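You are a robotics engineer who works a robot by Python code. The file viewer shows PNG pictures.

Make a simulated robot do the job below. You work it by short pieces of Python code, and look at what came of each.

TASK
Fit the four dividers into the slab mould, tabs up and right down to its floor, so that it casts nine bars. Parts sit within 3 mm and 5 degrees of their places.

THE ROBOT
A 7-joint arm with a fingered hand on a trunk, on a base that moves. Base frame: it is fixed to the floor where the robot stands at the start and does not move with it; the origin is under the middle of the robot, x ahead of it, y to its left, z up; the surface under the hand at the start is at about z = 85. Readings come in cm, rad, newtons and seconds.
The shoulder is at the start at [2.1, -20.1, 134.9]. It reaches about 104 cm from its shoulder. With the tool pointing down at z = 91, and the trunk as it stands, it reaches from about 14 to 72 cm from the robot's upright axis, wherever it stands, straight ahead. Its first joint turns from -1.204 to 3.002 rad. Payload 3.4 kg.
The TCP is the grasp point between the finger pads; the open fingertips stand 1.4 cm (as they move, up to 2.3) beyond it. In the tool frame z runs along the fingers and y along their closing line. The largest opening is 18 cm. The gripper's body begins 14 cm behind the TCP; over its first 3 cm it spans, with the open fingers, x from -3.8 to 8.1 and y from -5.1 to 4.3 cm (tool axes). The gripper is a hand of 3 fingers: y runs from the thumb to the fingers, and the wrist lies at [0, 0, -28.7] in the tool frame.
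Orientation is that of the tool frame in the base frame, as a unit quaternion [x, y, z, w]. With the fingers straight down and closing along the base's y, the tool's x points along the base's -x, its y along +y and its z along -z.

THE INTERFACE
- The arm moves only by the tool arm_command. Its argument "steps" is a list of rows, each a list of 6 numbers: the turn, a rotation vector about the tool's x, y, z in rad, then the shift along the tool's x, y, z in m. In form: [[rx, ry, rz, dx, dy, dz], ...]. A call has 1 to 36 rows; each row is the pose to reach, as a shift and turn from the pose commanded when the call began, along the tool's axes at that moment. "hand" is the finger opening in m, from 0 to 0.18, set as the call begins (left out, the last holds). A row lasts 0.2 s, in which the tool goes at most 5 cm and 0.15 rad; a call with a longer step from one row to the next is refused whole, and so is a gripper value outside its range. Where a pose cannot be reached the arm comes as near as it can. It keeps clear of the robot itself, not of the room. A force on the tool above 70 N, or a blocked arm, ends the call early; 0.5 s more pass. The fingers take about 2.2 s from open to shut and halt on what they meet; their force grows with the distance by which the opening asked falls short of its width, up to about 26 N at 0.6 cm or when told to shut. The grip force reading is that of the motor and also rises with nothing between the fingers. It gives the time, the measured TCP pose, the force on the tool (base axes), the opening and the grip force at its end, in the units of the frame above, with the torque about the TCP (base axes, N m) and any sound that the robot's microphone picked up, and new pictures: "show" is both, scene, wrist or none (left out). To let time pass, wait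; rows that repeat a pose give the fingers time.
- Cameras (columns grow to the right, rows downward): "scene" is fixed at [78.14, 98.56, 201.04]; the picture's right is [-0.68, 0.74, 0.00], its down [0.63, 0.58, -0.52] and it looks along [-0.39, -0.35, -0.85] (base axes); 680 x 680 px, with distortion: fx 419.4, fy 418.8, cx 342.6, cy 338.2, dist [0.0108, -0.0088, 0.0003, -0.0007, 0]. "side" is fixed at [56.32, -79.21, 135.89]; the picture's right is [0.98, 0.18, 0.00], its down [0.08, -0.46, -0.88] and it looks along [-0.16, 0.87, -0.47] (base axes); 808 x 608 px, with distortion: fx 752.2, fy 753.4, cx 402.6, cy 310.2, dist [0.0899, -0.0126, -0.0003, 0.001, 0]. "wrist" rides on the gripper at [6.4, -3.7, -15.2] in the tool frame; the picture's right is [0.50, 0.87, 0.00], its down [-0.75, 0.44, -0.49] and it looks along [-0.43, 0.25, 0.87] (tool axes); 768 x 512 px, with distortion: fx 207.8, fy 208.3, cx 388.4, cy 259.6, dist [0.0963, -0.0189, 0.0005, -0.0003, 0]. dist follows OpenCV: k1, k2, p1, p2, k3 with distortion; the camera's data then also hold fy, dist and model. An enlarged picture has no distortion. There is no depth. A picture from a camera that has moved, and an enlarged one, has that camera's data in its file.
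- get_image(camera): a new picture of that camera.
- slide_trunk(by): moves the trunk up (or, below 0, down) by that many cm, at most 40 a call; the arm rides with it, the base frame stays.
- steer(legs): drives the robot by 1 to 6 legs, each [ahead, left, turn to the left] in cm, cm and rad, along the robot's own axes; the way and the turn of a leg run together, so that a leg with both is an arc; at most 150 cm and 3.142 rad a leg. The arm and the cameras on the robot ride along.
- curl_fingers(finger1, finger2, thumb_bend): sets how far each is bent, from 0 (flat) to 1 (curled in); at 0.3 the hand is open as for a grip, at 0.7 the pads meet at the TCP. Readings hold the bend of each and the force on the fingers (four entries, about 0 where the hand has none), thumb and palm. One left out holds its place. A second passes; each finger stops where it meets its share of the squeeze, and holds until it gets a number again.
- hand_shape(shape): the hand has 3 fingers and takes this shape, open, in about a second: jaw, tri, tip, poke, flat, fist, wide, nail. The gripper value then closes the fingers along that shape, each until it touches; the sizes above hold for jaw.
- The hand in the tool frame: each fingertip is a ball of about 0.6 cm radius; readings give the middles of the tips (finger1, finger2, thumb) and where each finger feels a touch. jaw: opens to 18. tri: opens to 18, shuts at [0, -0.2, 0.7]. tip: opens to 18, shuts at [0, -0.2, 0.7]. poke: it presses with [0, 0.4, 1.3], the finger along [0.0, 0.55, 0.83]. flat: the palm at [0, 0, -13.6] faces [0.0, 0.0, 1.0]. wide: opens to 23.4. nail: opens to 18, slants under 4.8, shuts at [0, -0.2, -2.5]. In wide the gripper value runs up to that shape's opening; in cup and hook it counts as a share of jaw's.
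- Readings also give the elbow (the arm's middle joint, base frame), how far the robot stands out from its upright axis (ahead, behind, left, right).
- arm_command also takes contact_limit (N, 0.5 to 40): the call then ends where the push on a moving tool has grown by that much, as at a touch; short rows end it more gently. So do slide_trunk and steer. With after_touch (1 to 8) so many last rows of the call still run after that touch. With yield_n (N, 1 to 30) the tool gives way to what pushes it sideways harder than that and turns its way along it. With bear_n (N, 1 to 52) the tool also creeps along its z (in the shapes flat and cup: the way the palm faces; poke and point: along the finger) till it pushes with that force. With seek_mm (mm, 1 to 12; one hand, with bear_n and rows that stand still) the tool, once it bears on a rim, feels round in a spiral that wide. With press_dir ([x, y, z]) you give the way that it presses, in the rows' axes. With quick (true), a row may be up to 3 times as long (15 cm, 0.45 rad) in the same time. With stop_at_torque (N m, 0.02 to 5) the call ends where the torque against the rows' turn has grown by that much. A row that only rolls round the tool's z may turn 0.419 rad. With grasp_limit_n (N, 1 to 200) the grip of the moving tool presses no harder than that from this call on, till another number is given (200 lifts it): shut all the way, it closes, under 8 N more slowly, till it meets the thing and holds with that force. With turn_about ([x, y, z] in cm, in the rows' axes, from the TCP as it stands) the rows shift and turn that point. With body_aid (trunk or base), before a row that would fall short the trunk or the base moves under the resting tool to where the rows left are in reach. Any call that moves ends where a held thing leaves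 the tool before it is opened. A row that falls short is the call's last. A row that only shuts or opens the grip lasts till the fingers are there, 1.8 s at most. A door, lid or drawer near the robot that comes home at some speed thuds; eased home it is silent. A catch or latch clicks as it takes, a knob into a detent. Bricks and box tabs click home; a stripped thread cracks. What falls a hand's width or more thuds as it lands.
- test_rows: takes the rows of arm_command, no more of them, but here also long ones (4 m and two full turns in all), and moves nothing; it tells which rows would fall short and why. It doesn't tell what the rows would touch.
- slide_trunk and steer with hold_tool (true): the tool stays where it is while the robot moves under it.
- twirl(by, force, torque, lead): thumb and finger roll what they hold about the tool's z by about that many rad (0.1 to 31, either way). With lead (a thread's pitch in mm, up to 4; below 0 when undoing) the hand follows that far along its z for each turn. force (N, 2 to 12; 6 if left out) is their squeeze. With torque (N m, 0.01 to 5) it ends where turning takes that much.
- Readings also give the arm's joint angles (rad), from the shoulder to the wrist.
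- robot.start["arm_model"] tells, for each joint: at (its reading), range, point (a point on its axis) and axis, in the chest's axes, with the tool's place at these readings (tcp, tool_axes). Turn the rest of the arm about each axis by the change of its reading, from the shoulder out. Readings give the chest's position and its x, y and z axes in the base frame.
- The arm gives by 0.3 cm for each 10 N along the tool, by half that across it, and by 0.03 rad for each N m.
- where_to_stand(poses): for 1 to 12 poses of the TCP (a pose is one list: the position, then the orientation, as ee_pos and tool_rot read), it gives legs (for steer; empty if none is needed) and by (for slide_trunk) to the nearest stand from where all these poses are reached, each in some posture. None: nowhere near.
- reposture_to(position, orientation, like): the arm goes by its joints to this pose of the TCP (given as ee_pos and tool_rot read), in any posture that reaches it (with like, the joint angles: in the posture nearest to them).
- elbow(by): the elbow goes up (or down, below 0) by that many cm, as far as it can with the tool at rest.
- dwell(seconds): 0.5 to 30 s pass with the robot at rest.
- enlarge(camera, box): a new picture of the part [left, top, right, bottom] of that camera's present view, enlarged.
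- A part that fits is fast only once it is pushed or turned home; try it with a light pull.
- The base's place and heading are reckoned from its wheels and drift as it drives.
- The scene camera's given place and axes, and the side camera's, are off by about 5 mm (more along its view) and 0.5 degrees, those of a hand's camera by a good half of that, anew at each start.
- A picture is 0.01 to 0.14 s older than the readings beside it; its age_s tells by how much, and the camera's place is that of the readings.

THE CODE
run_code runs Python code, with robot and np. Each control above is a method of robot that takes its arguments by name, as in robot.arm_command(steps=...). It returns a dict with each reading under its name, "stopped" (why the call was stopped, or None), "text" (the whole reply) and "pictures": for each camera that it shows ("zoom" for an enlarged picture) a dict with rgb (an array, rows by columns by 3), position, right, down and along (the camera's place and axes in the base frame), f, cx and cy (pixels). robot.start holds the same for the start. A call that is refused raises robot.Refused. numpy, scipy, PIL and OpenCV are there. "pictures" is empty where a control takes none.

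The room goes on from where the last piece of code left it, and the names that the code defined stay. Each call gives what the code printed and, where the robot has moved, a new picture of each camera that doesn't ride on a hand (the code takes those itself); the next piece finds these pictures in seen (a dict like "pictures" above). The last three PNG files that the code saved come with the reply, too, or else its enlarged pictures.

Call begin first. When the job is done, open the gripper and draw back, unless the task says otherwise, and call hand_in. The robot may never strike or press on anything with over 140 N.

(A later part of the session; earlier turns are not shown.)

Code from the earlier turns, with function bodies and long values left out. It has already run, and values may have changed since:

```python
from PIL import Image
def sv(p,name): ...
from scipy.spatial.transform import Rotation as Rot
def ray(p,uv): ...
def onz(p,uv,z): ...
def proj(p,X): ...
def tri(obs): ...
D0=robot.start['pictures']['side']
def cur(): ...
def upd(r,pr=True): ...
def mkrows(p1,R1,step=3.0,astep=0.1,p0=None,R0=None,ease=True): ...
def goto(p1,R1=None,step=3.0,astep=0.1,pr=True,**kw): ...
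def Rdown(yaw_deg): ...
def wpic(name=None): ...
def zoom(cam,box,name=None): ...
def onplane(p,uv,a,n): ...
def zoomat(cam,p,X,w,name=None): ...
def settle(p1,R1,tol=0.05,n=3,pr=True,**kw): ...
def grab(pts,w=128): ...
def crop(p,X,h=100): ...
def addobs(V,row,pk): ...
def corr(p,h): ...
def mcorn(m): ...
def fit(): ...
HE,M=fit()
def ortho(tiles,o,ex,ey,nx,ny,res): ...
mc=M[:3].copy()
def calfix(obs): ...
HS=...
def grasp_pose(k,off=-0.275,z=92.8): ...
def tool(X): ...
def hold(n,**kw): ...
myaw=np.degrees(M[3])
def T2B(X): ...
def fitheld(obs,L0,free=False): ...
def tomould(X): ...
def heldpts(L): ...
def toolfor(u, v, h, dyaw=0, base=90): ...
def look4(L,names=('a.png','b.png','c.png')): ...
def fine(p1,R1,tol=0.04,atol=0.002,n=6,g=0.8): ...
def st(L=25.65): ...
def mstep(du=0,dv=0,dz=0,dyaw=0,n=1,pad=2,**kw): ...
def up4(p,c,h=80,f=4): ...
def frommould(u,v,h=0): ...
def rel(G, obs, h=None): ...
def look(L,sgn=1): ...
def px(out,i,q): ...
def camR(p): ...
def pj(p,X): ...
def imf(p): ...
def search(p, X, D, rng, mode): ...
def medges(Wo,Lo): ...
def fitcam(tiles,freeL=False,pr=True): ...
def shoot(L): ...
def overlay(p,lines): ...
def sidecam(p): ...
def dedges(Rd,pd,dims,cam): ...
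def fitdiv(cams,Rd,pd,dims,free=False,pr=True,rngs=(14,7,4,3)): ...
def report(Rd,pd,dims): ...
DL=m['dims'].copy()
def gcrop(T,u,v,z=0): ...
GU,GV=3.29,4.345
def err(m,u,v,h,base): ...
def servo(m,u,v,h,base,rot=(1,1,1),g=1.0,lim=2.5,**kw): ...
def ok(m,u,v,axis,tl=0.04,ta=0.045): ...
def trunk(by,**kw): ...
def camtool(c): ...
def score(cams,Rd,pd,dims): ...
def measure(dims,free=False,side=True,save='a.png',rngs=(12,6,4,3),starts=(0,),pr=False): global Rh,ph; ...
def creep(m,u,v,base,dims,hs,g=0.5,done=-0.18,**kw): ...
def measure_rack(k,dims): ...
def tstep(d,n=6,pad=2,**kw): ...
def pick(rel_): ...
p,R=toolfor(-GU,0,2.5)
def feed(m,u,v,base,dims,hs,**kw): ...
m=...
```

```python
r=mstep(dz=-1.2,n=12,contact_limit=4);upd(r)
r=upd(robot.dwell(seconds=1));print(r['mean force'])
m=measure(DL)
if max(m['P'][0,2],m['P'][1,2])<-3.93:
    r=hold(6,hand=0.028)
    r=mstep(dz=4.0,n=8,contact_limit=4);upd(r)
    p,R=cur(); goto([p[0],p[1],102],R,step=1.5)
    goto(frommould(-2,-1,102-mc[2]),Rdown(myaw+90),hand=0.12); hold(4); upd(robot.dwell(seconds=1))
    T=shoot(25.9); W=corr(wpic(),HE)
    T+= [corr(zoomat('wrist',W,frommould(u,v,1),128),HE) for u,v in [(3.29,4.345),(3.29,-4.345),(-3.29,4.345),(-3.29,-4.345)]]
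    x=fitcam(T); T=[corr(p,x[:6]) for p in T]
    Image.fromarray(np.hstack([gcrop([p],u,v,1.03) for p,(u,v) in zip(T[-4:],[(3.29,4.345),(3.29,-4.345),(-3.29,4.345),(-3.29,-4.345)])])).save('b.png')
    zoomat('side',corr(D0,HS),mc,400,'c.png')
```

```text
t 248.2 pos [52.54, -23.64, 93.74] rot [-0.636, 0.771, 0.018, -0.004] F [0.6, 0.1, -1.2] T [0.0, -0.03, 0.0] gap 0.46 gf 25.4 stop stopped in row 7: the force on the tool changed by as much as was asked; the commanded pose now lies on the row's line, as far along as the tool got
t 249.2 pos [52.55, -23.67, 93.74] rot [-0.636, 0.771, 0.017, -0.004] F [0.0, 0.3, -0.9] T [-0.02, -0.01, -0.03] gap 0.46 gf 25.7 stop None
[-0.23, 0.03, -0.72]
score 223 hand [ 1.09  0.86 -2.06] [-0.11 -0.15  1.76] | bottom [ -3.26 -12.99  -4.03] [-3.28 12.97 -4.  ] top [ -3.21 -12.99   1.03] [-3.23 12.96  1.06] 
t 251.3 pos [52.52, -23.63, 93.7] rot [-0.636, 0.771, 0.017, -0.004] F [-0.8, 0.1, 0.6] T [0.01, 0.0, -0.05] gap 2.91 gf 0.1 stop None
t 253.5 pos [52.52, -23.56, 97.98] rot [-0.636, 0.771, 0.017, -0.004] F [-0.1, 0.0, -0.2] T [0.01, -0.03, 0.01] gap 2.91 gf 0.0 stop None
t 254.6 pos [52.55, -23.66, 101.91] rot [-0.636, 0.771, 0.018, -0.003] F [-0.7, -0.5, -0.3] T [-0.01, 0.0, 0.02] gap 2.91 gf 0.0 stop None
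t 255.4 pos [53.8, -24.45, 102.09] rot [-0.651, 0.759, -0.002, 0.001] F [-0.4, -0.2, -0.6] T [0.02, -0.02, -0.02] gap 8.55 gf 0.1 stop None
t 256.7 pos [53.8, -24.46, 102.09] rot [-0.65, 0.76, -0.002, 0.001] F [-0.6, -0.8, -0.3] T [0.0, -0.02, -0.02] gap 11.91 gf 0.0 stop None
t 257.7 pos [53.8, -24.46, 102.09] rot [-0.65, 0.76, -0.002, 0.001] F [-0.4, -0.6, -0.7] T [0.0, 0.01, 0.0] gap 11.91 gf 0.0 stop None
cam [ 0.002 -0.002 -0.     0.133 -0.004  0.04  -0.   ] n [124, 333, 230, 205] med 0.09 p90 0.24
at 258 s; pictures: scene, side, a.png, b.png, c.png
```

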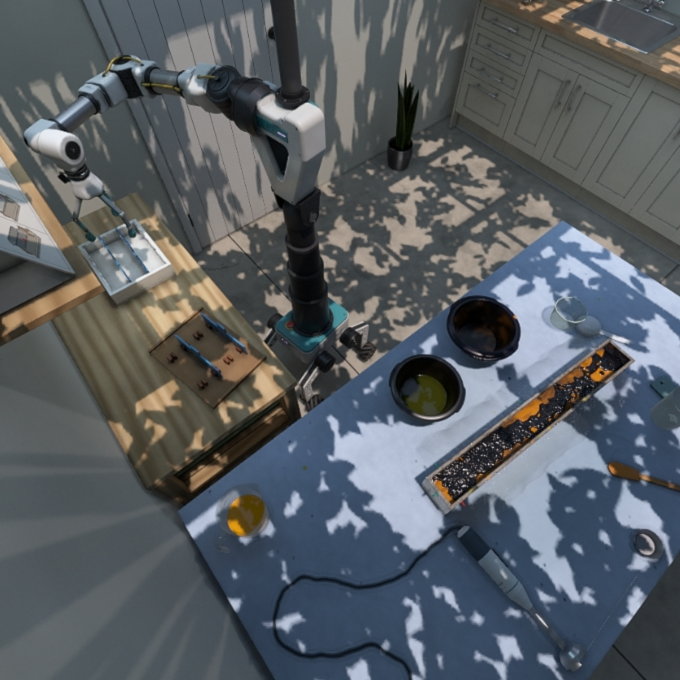

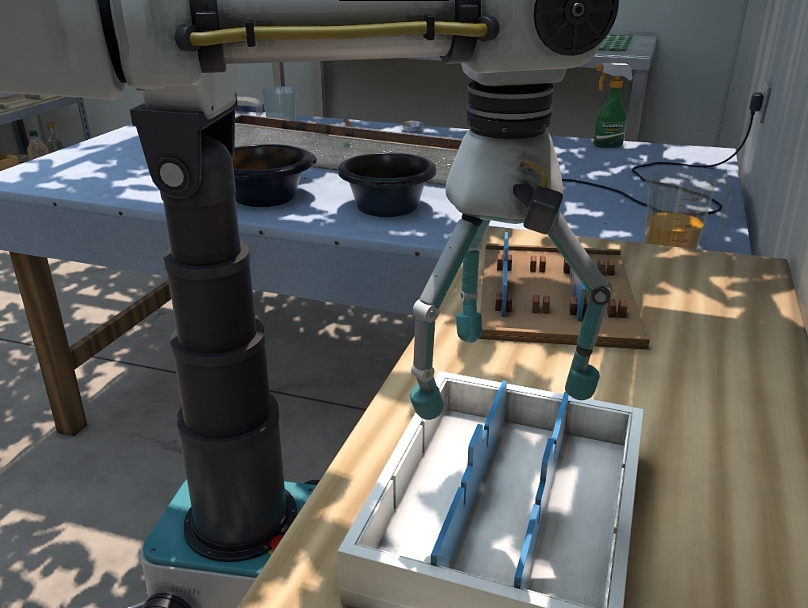

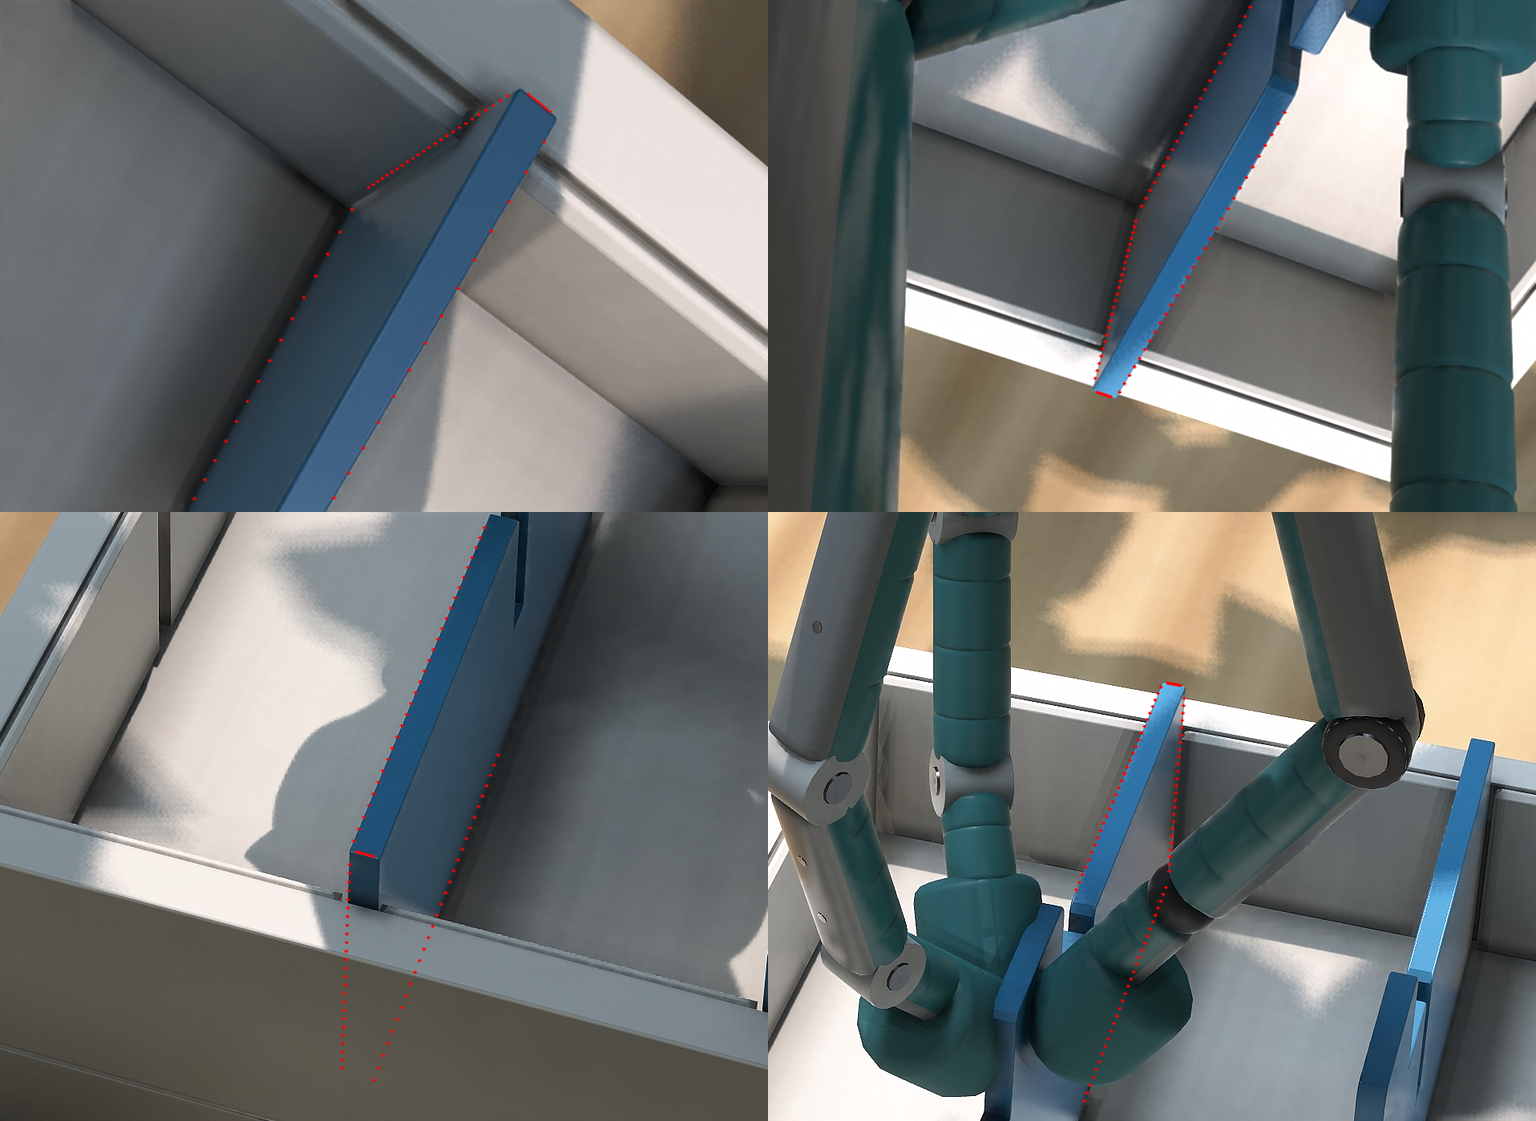

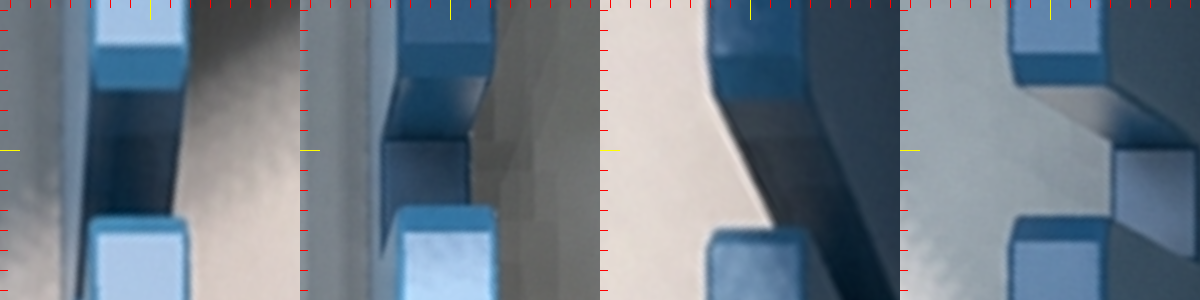

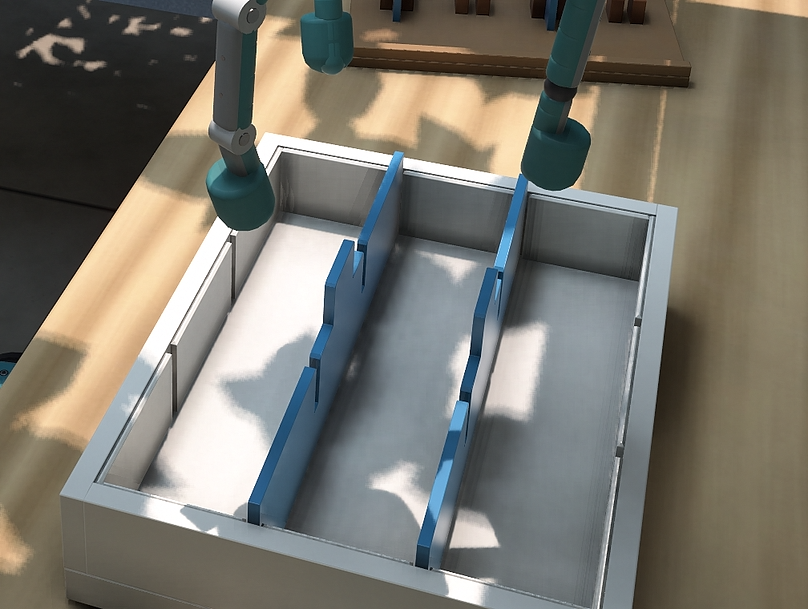

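```python
DSH=np.array([19.62,0.483,5.058])
def approach(k):
    p,R=grasp_pose(k,-0.35,101.5)
    goto(p,R,step=2.5,astep=0.08,pr=False,hand=0.032)
    p,R=grasp_pose(k,-0.35,96.0)
    r=goto(p,R,step=1); r=upd(robot.dwell(seconds=1))
    cams,Rd,c=measure_rack(k,DSH)
    Rd2,pd2,_,ims=fitdiv(cams,Rd,c,DSH*0.99,rngs=(20,10,5,3))
    Rt,pt=camtool(cams[0]); rel_=Rt.inv().apply(pd2-pt); print('in tool',np.degrees((Rt.inv()*Rd2).as_rotvec()),rel_)
    Image.fromarray(np.hstack(ims)).save('a.png'); return rel_
rel_=approach('d1')
```

```text
t 264.2 pos [52.7, 25.01, 95.7] rot [0.726, -0.688, 0.0, -0.001] F [-0.2, -0.4, -1.2] T [-0.02, 0.01, 0.01] gap 3.21 gf 0.0 stop None
t 265.2 pos [52.65, 25.01, 95.7] rot [0.726, -0.688, 0.0, -0.001] F [0.3, 0.4, 0.1] T [0.01, 0.0, 0.02] gap 3.21 gf 0.2 stop None
div dims [19.424  0.478  5.007] n [(0, 0, 30), (0, 1, 15), (0, 2, 8), (1, 4, 30), (1, 5, 17), (1, 6, 8), (1, 7, 1)] med 0.12 p90 0.37
in tool [-2.64  -3.071  0.709] [0.272 0.07  5.044]
at 265 s; pictures: scene, side, a.png
```

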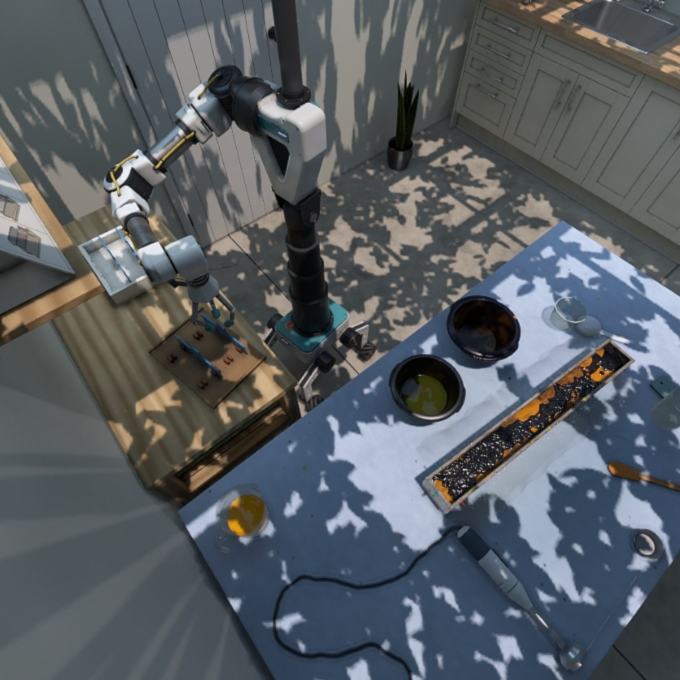

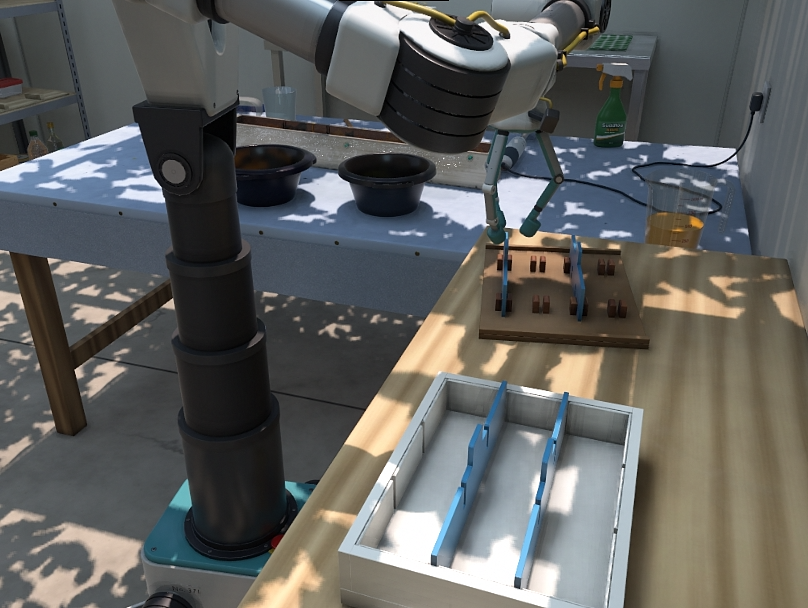

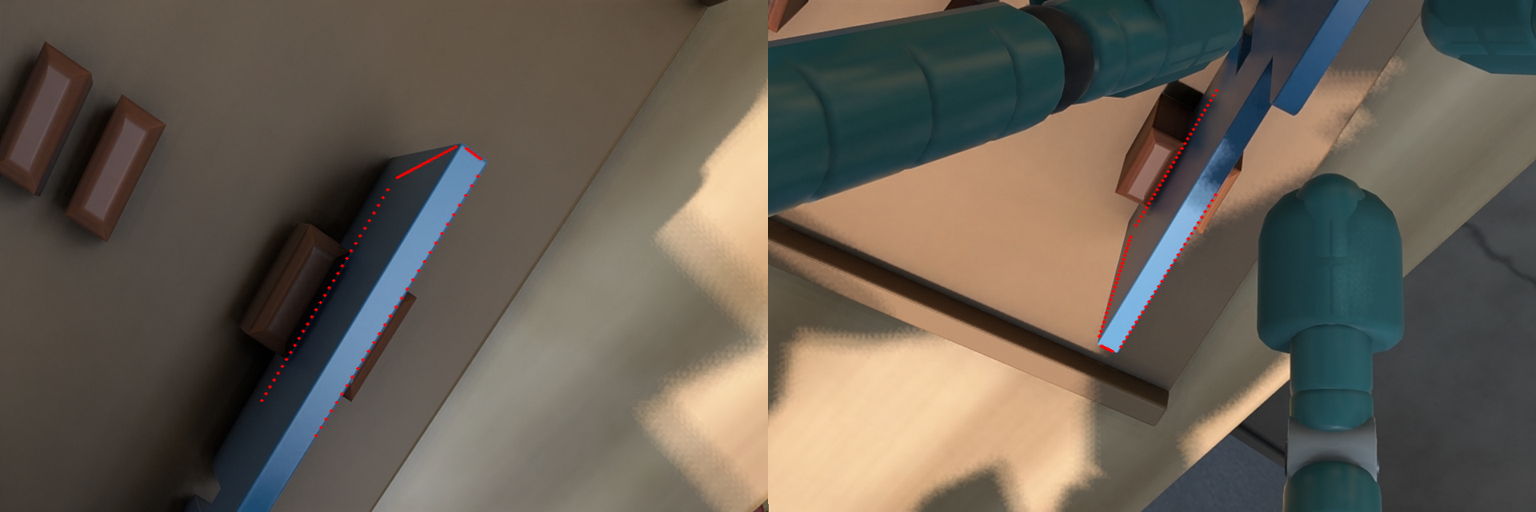

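```python
cams,Rd,c=measure_rack('d1',DSH)
a=onz(cams[0],(474,151),91.08)[0];b=onz(cams[1],(340,349),91.08)[0]
Rt,pt=camtool(cams[0]); rel_=Rt.inv().apply((a+b)/2-pt); print(np.linalg.norm(a-b),rel_,Rt.inv().apply(a-b))
if abs(rel_[0])<0.4 and abs(rel_[1]+0.3)<0.4:
    print(pick(rel_+[0,0,-0.15]))
    W=wpic('a.png')
```

```text
19.331893762627608 [ 0.179 -0.002  4.604] [19.332  0.012  0.016]
t 267.8 pos [52.31, 24.81, 93.12] rot [0.726, -0.688, 0.0, -0.001] F [0.4, -0.4, 0.5] T [-0.03, 0.0, 0.02] gap 3.21 gf 0.0 stop None
t 269.3 pos [52.31, 24.81, 93.13] rot [0.726, -0.688, 0.0, -0.001] F [0.5, 0.1, -0.5] T [-0.02, -0.02, 0.04] gap 1.86 gf 0.0 stop None
t 271.5 pos [52.31, 24.81, 93.11] rot [0.726, -0.688, 0.0, -0.001] F [-0.2, -0.2, 0.5] T [-0.03, -0.03, 0.02] gap 0.39 gf 26.4 stop None
[[0.26, 0.52, 0.77], [-0.41, 0.6, 0.59], [-0.04, -0.7, 0.6]] [0.1, 0.1, 0.0, 0.1, 26.4, 0.1]
t 272.9 pos [52.32, 24.6, 94.14] rot [0.726, -0.688, 0.0, -0.001] F [0.1, 0.2, -0.7] T [0.0, 0.01, 0.01] gap 0.4 gf 26.0 stop None
t 275.5 pos [52.37, 24.92, 101.7] rot [0.726, -0.688, -0.001, -0.001] F [-0.2, -0.3, -0.7] T [0.0, -0.04, 0.01] gap 0.4 gf 26.4 stop None
t 276.5 pos [52.3, 24.83, 101.57] rot [0.726, -0.688, 0.0, -0.001] F [-0.1, -0.2, 0.1] T [0.04, -0.01, 0.0] gap 0.4 gf 26.3 stop None
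[-0.25, -0.16, -0.64] [[0.26, 0.52, 0.77], [-0.41, 0.6, 0.59], [-0.04, -0.7, 0.6]]
True
at 277 s; pictures: scene, side, a.png
```

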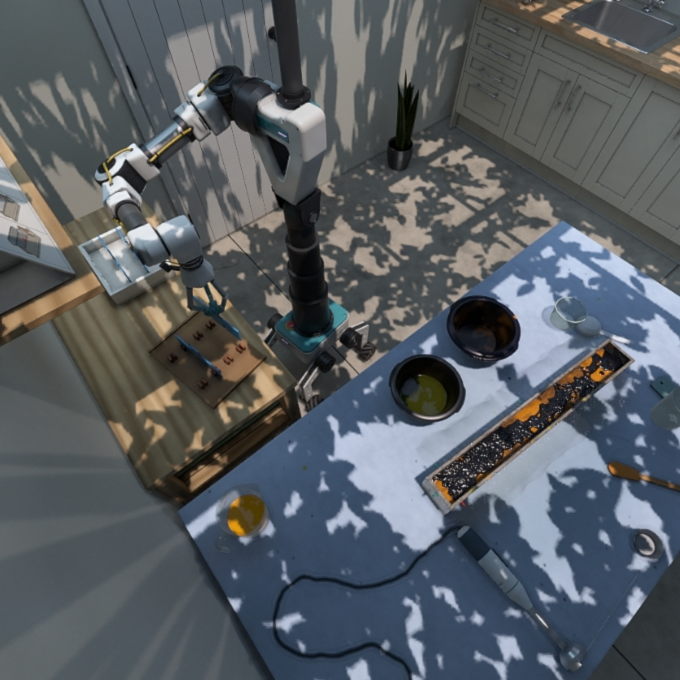

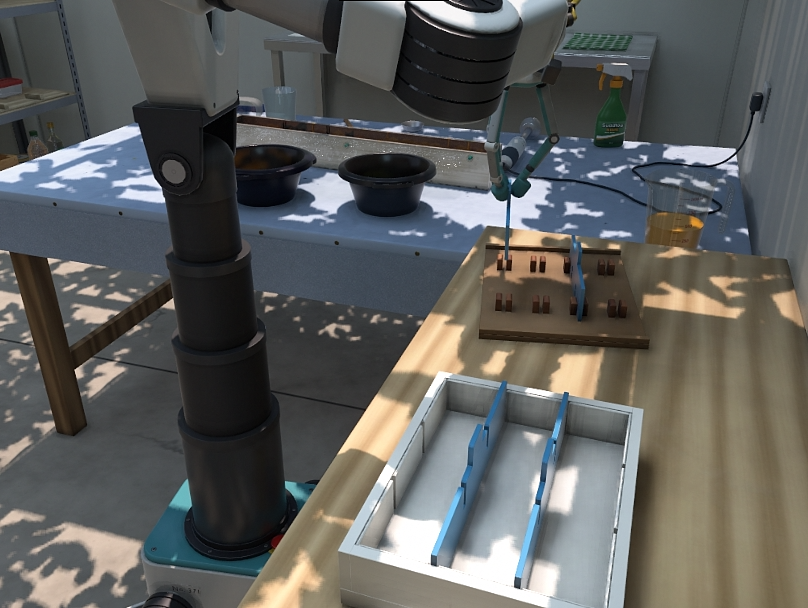

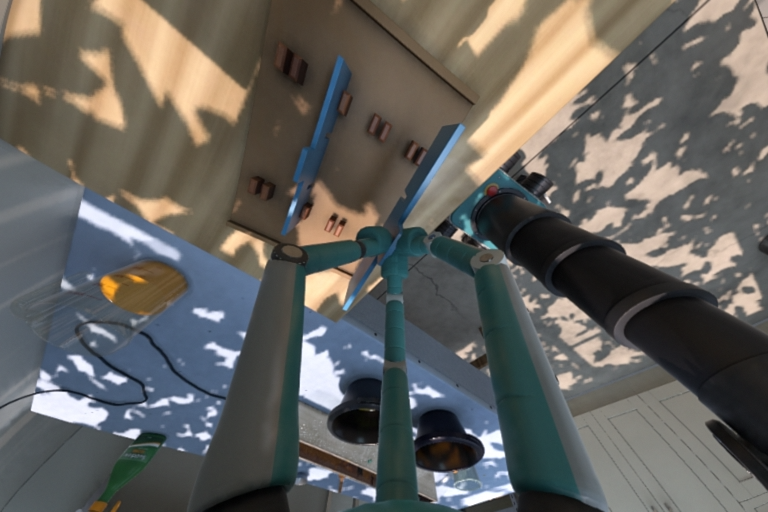

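```python
p,R=cur(); goto([p[0],p[1]-2,103.5],R,step=1.5,pr=False)
Rh,ph=Rot.from_rotvec(np.radians([0.0,0.0,-1.0])),np.array([0,-0.2,2.0])
p,R=toolfor(0,GV,3.0,base=0)
goto([p[0],p[1],103.5],R,step=2,astep=0.06,pr=False); goto(p,R,step=1); r=upd(robot.dwell(seconds=1)); print(r['joint angles'])
m=measure(DSH,rngs=(30,20,12,6,4,3),starts=(0,-1,1),pr=True)
```

```text
t 285.6 pos [56.7, -19.55, 101.03] rot [0.087, 0.996, -0.001, 0.001] F [-0.8, -1.0, -0.5] T [0.04, 0.03, 0.03] gap 0.4 gf 25.6 stop None
t 286.6 pos [56.68, -19.52, 101.03] rot [0.087, 0.996, -0.001, 0.001] F [0.4, 0.0, -0.4] T [-0.02, 0.02, 0.01] gap 0.4 gf 26.1 stop None
[1.134, 1.227, -1.164, 1.73, -1.723, 1.581, 2.22]
cam [-0.    -0.001  0.001  0.149  0.044  0.059  0.   ] n [153, 165, 170, 122] med 0.11 p90 0.31
div dims [19.62   0.483  5.058] n [(0, 0, 23), (0, 1, 10), (0, 2, 8), (1, 4, 30), (1, 5, 26), (1, 6, 8), (1, 7, 25), (2, 0, 30), (2, 1, 30), (2, 2, 8), (2, 3, 25), (3, 4, 30), (3, 5, 30), (3, 6, 8), (3, 7, 25)] med 0.47 p90 1.64
div dims [19.62   0.483  5.058] n [(0, 0, 23), (0, 1, 10), (0, 2, 8), (1, 4, 30), (1, 5, 26), (1, 6, 8), (1, 7, 25), (2, 0, 30), (2, 1, 30), (2, 2, 8), (2, 3, 25), (3, 4, 30), (3, 5, 30), (3, 6, 8), (3, 7, 25)] med 0.47 p90 1.64
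div dims [19.62   0.483  5.058] n [(0, 0, 23), (0, 1, 10), (0, 2, 8), (1, 4, 30), (1, 5, 26), (1, 6, 8), (1, 7, 25), (2, 0, 30), (2, 1, 30), (2, 2, 8), (2, 3, 25), (3, 4, 30), (3, 5, 30), (3, 6, 8), (3, 7, 25)] med 0.47 p90 1.64
score 340 hand [1.81 0.1  1.15] [-0.1  -0.19  2.15] | bottom [-9.63  4.56  2.91] [9.98 3.81 2.95] top [-9.63  4.72  7.97] [9.97 3.98 8.01]
at 287 s; pictures: scene, side, a.png
```

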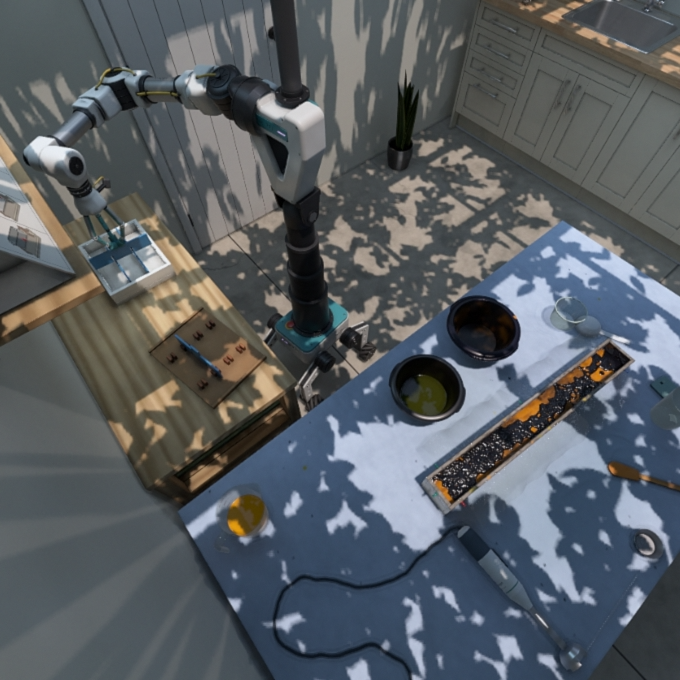

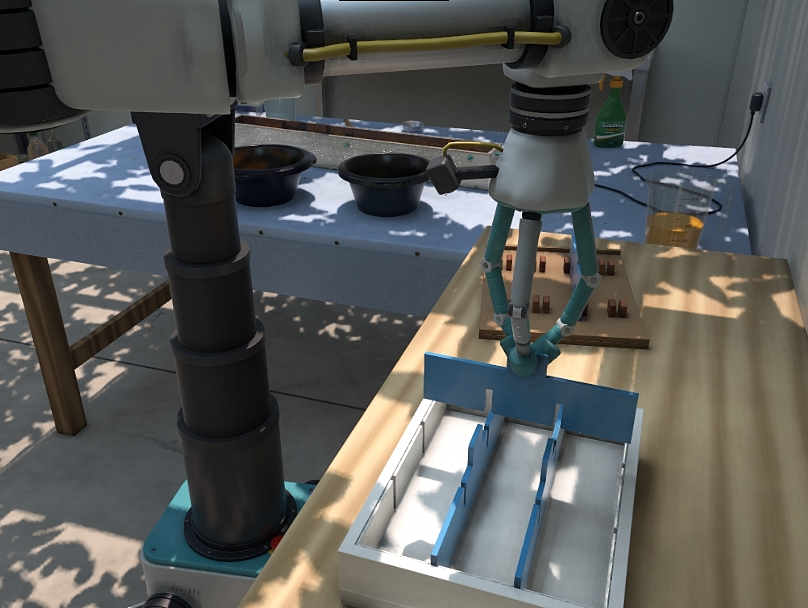

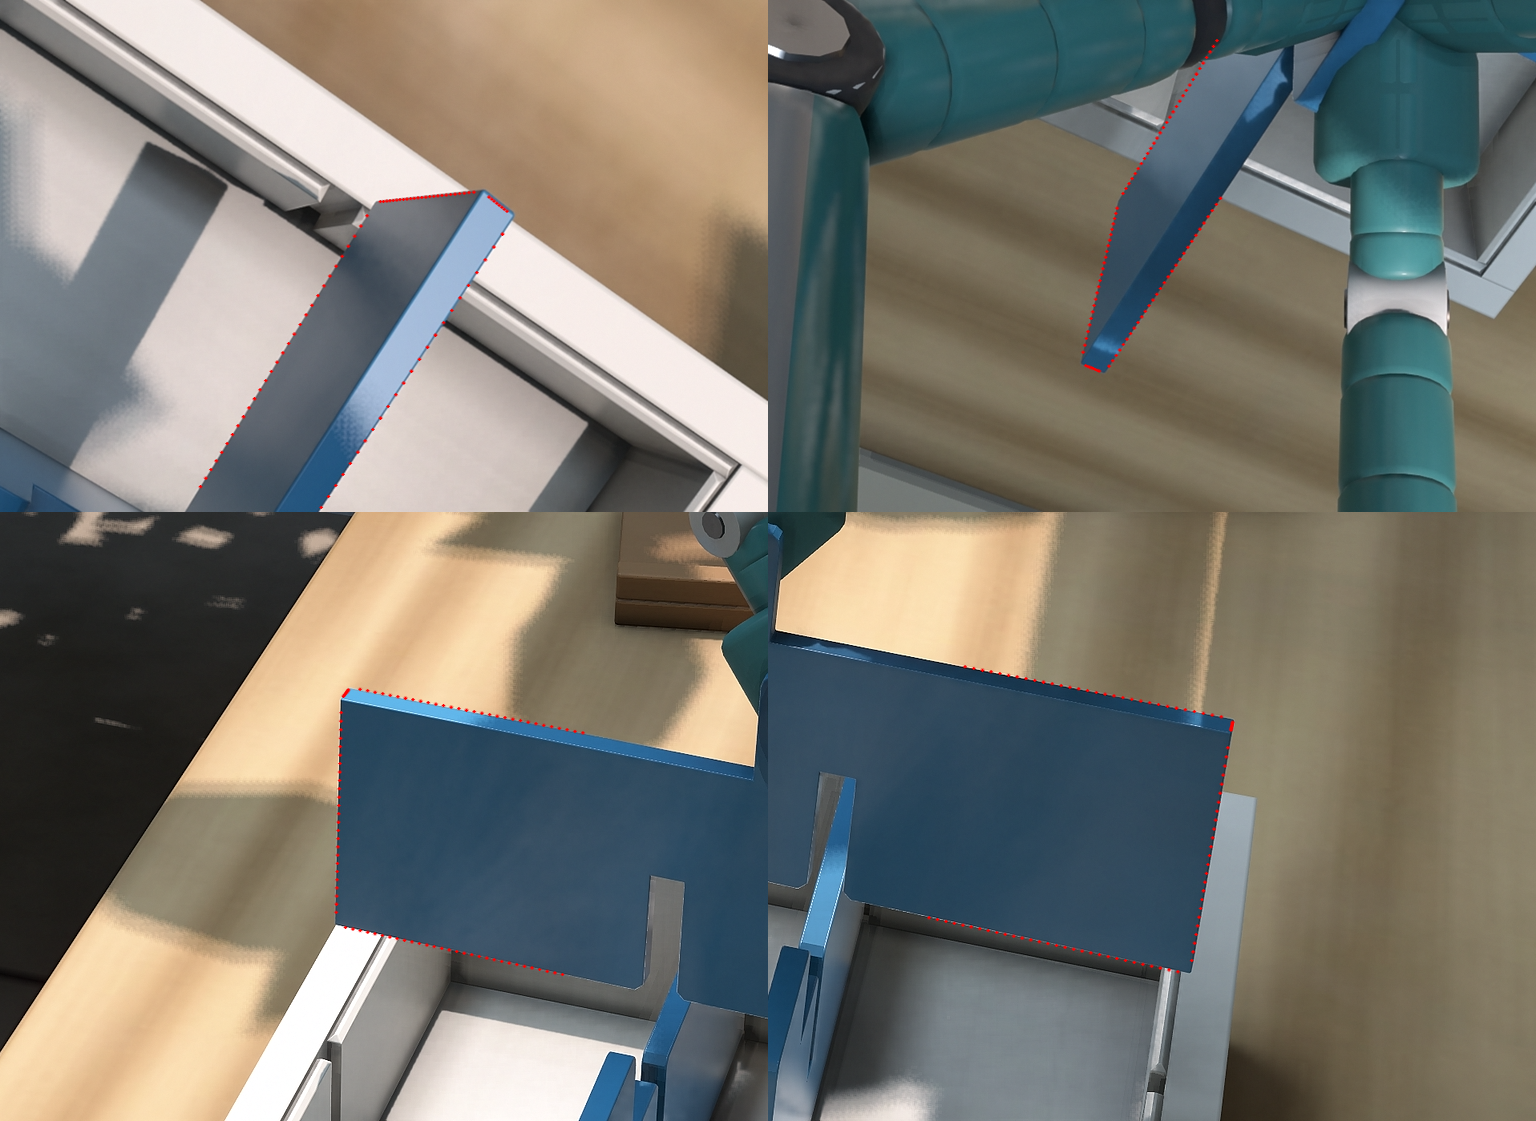

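```python
m=measure(DSH,free=True,rngs=(6,4,3),pr=True)
DSH=m['dims'].copy()
for h,g,rot in ((2.3,0.9,(1,1,1)),(1.8,0.7,(1,1,1)),(1.45,0.6,(0,0,1)),(1.25,0.5,(0,0,1))):
    servo(m,0,GV,h,0,rot=rot,g=g); m=measure(DSH)
```

```text
cam [ 0.    -0.001  0.001  0.148  0.052  0.059  0.   ] n [153, 162, 169, 122] med 0.09 p90 0.28
div dims [19.656  0.488  5.017] n [(0, 0, 25), (0, 1, 11), (0, 2, 8), (1, 4, 30), (1, 5, 26), (1, 6, 8), (1, 7, 25), (2, 0, 30), (2, 1, 30), (2, 2, 8), (2, 3, 25), (3, 4, 30), (3, 5, 30), (3, 7, 25)] med 0.11 p90 0.83
score 347 hand [1.96 0.06 1.16] [-0.1  -0.18  2.18] | bottom [-9.64  4.56  2.92] [10.    3.81  2.98] top [-9.65  4.74  7.94] [9.99 3.99 7.99] [19.656  0.488  5.017]
  move rot [ 1.819 -0.173  1.969] du,dv,dz [-0.163  0.145 -0.651]
  F [-0.08, -0.07, -0.45]
score 339 hand [2.09 0.06 1.19] [-0.1  -0.18  2.18] | bottom [-9.78  4.56  2.33] [9.87 4.47 2.2 ] top [-9.75  4.58  7.35] [9.91 4.49 7.22] 
  move rot [ 0.084 -0.286  0.185] du,dv,dz [-0.031 -0.121 -0.468]
  F [-0.32, 0.15, -0.49]
score 342 hand [2.   0.03 1.2 ] [-0.1  -0.18  2.17] | bottom [-9.96  4.44  1.84] [9.69 4.35 1.71] top [-9.93  4.45  6.85] [9.73 4.36 6.73] 
  move rot [ 0.   -0.    0.16] du,dv,dz [ 0.08  -0.031 -0.326]
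  F [-0.11, -0.01, -0.34]
score 341 hand [2.01 0.03 1.21] [-0.09 -0.18  2.18] | bottom [-9.86  4.31  1.45] [9.79 4.38 1.44] top [-9.86  4.34  6.47] [9.8  4.41 6.45] 
  move rot [ 0.    -0.    -0.104] du,dv,dz [ 0.017  0.002 -0.192]
  F [0.27, -0.24, -0.5]
score 345 hand [2.02 0.04 1.21] [-0.1  -0.18  2.17] | bottom [-9.8   4.26  1.29] [9.86 4.33 1.28] top [-9.8   4.29  6.31] [9.86 4.36 6.3 ]
at 295 s; pictures: scene, side, a.png
```

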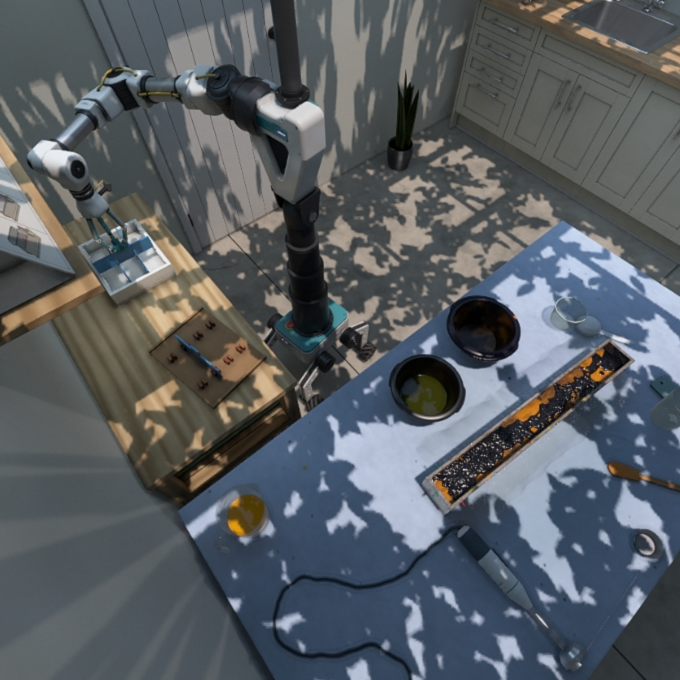

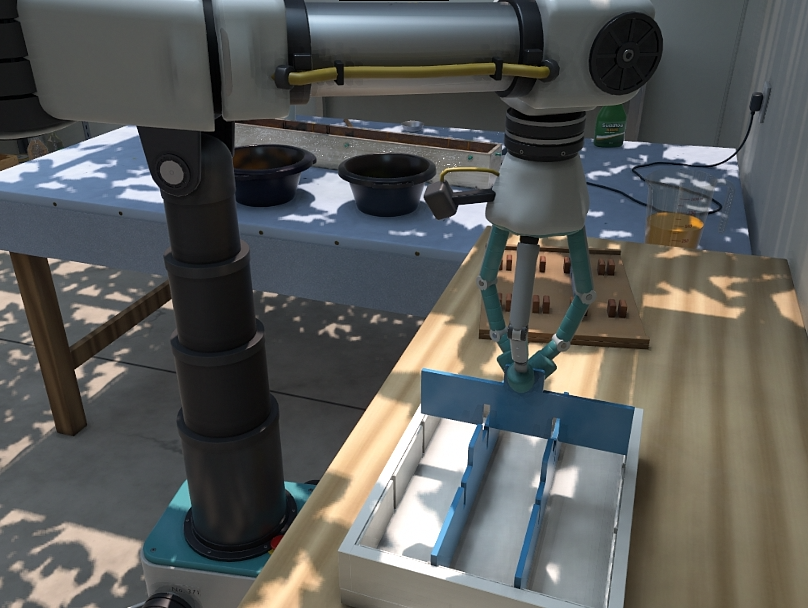

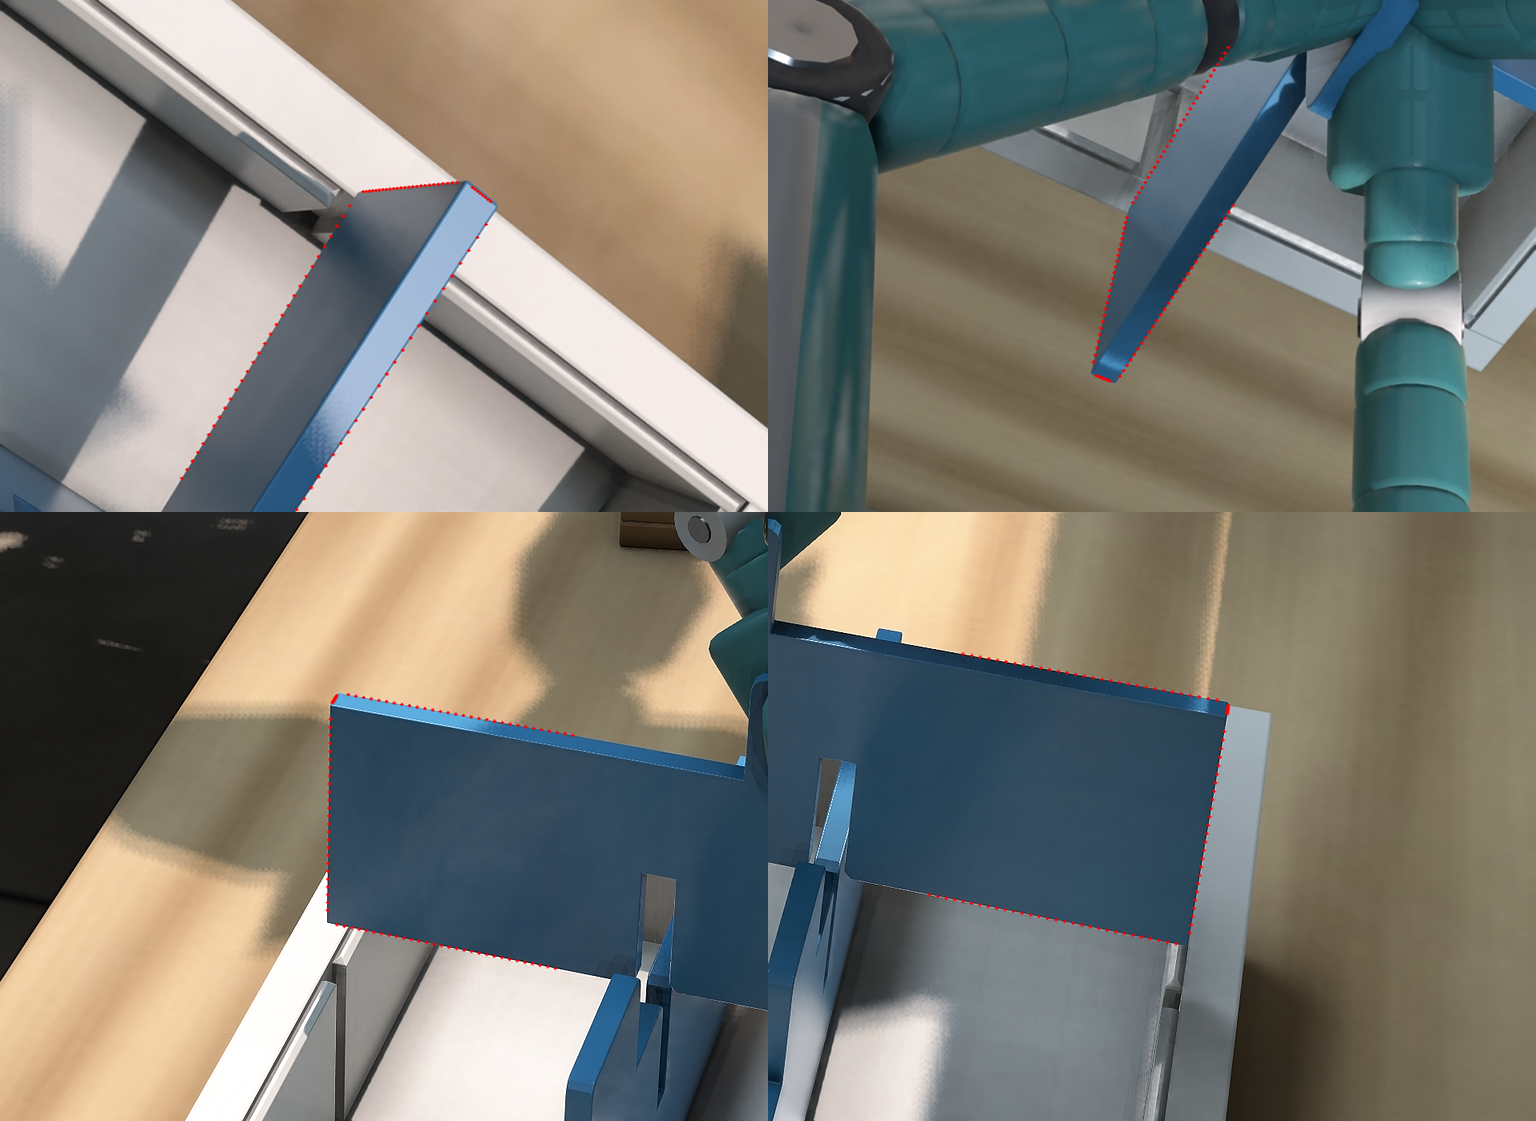

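```python
for h in (1.05,0.8,0.55,0.35,0.2):
    r=servo(m,0,GV,h,0,rot=(0,0,1),g=0.5); m=measure(DSH)
    if np.linalg.norm(r['mean force'])>2.5: print('check'); break
else:
    m=creep(m,0,GV,0,DSH,[0.1,0.0,-0.1,-0.2,-0.28,-0.3,-0.3])
```

```text
move rot [ 0.    -0.    -0.102] du,dv,dz [-0.014  0.025 -0.234]
  F [-0.05, -0.16, -0.41]
score 344 hand [2.03 0.01 1.23] [-0.09 -0.18  2.17] | bottom [-9.73  4.41  1.11] [9.93 4.3  1.08] top [-9.72  4.44  6.13] [9.93 4.33 6.1 ] 
  move rot [ 0.    -0.     0.153] du,dv,dz [-0.049 -0.005 -0.296]
  F [0.01, -0.21, -0.15]
score 344 hand [2.04 0.02 1.23] [-0.1  -0.18  2.17] | bottom [-9.85  4.38  0.77] [9.8  4.28 0.75] top [-9.85  4.41  5.79] [9.81 4.31 5.76] 
  move rot [ 0.    -0.     0.152] du,dv,dz [ 0.013  0.008 -0.209]
  F [-0.17, 0.17, -0.39]
score 299 hand [2.11 0.01 1.23] [-0.09 -0.18  2.16] | bottom [-9.82  4.26  0.63] [9.84 4.33 0.59] top [-9.81  4.29  5.65] [9.85 4.36 5.61] 
  move rot [ 0.    -0.    -0.099] du,dv,dz [-0.006  0.025 -0.262]
  F [0.02, 0.15, -0.34]
score 334 hand [2.05 0.05 1.22] [-0.09 -0.18  2.17] | bottom [-9.7   4.3   0.36] [9.95 4.37 0.31] top [-9.69  4.32  5.38] [9.96 4.4  5.33] 
  move rot [ 0.   -0.   -0.11] du,dv,dz [-0.062  0.005 -0.139]
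  F [-0.23, 0.01, -0.55]
score 338 hand [2.06 0.05 1.22] [-0.09 -0.18  2.17] | bottom [-9.84  4.41  0.28] [9.82 4.48 0.22] top [-9.82  4.43  5.29] [9.83 4.51 5.24] 
  move rot [ 0.   -0.   -0.11] du,dv,dz [ 0.004 -0.05  -0.15 ]
  F [0.05, 0.09, -0.72]
score 322 hand [2.07 0.04 1.22] [-0.09 -0.18  2.17] | bottom [-9.85  4.44  0.09] [9.8  4.35 0.02] top [-9.83  4.46  5.11] [9.82 4.37 5.04] 
  move rot [ 0.    -0.     0.141] du,dv,dz [ 0.012 -0.024 -0.057]
  F [-0.07, 0.3, -0.58]
score 345 hand [2.06 0.02 1.24] [-0.09 -0.18  2.17] | bottom [-9.87  4.32  0.03] [ 9.79  4.22 -0.04] top [-9.85  4.34  5.05] [9.81 4.24 4.98] 
  move rot [ 0.    -0.     0.156] du,dv,dz [ 0.02   0.037 -0.098]
  F [0.12, -0.12, -0.27]
score 344 hand [2.06 0.05 1.22] [-0.09 -0.18  2.17] | bottom [-9.84  4.35 -0.12] [ 9.81  4.43 -0.21] top [-9.82  4.37  4.9 ] [9.84 4.44 4.8 ] 
  move rot [ 0.    -0.    -0.111] du,dv,dz [ 0.007 -0.022 -0.036]
  F [-0.24, 0.09, -0.4]
score 343 hand [2.06 0.03 1.22] [-0.09 -0.18  2.17] | bottom [-9.84  4.35 -0.12] [ 9.82  4.42 -0.21] top [-9.82  4.37  4.9 ] [9.84 4.44 4.81] 
  move rot [ 0.    -0.    -0.107] du,dv,dz [ 0.006 -0.021 -0.117]
  F [-0.05, 0.23, -0.31]
score 345 hand [2.01 0.07 1.4 ] [-0.1  -0.18  2.17] | bottom [-9.86  4.26 -0.28] [ 9.79  4.27 -0.38] top [-9.84  4.28  4.74] [9.82 4.28 4.64] 
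both in
at 315 s; pictures: scene, side, a.png
```

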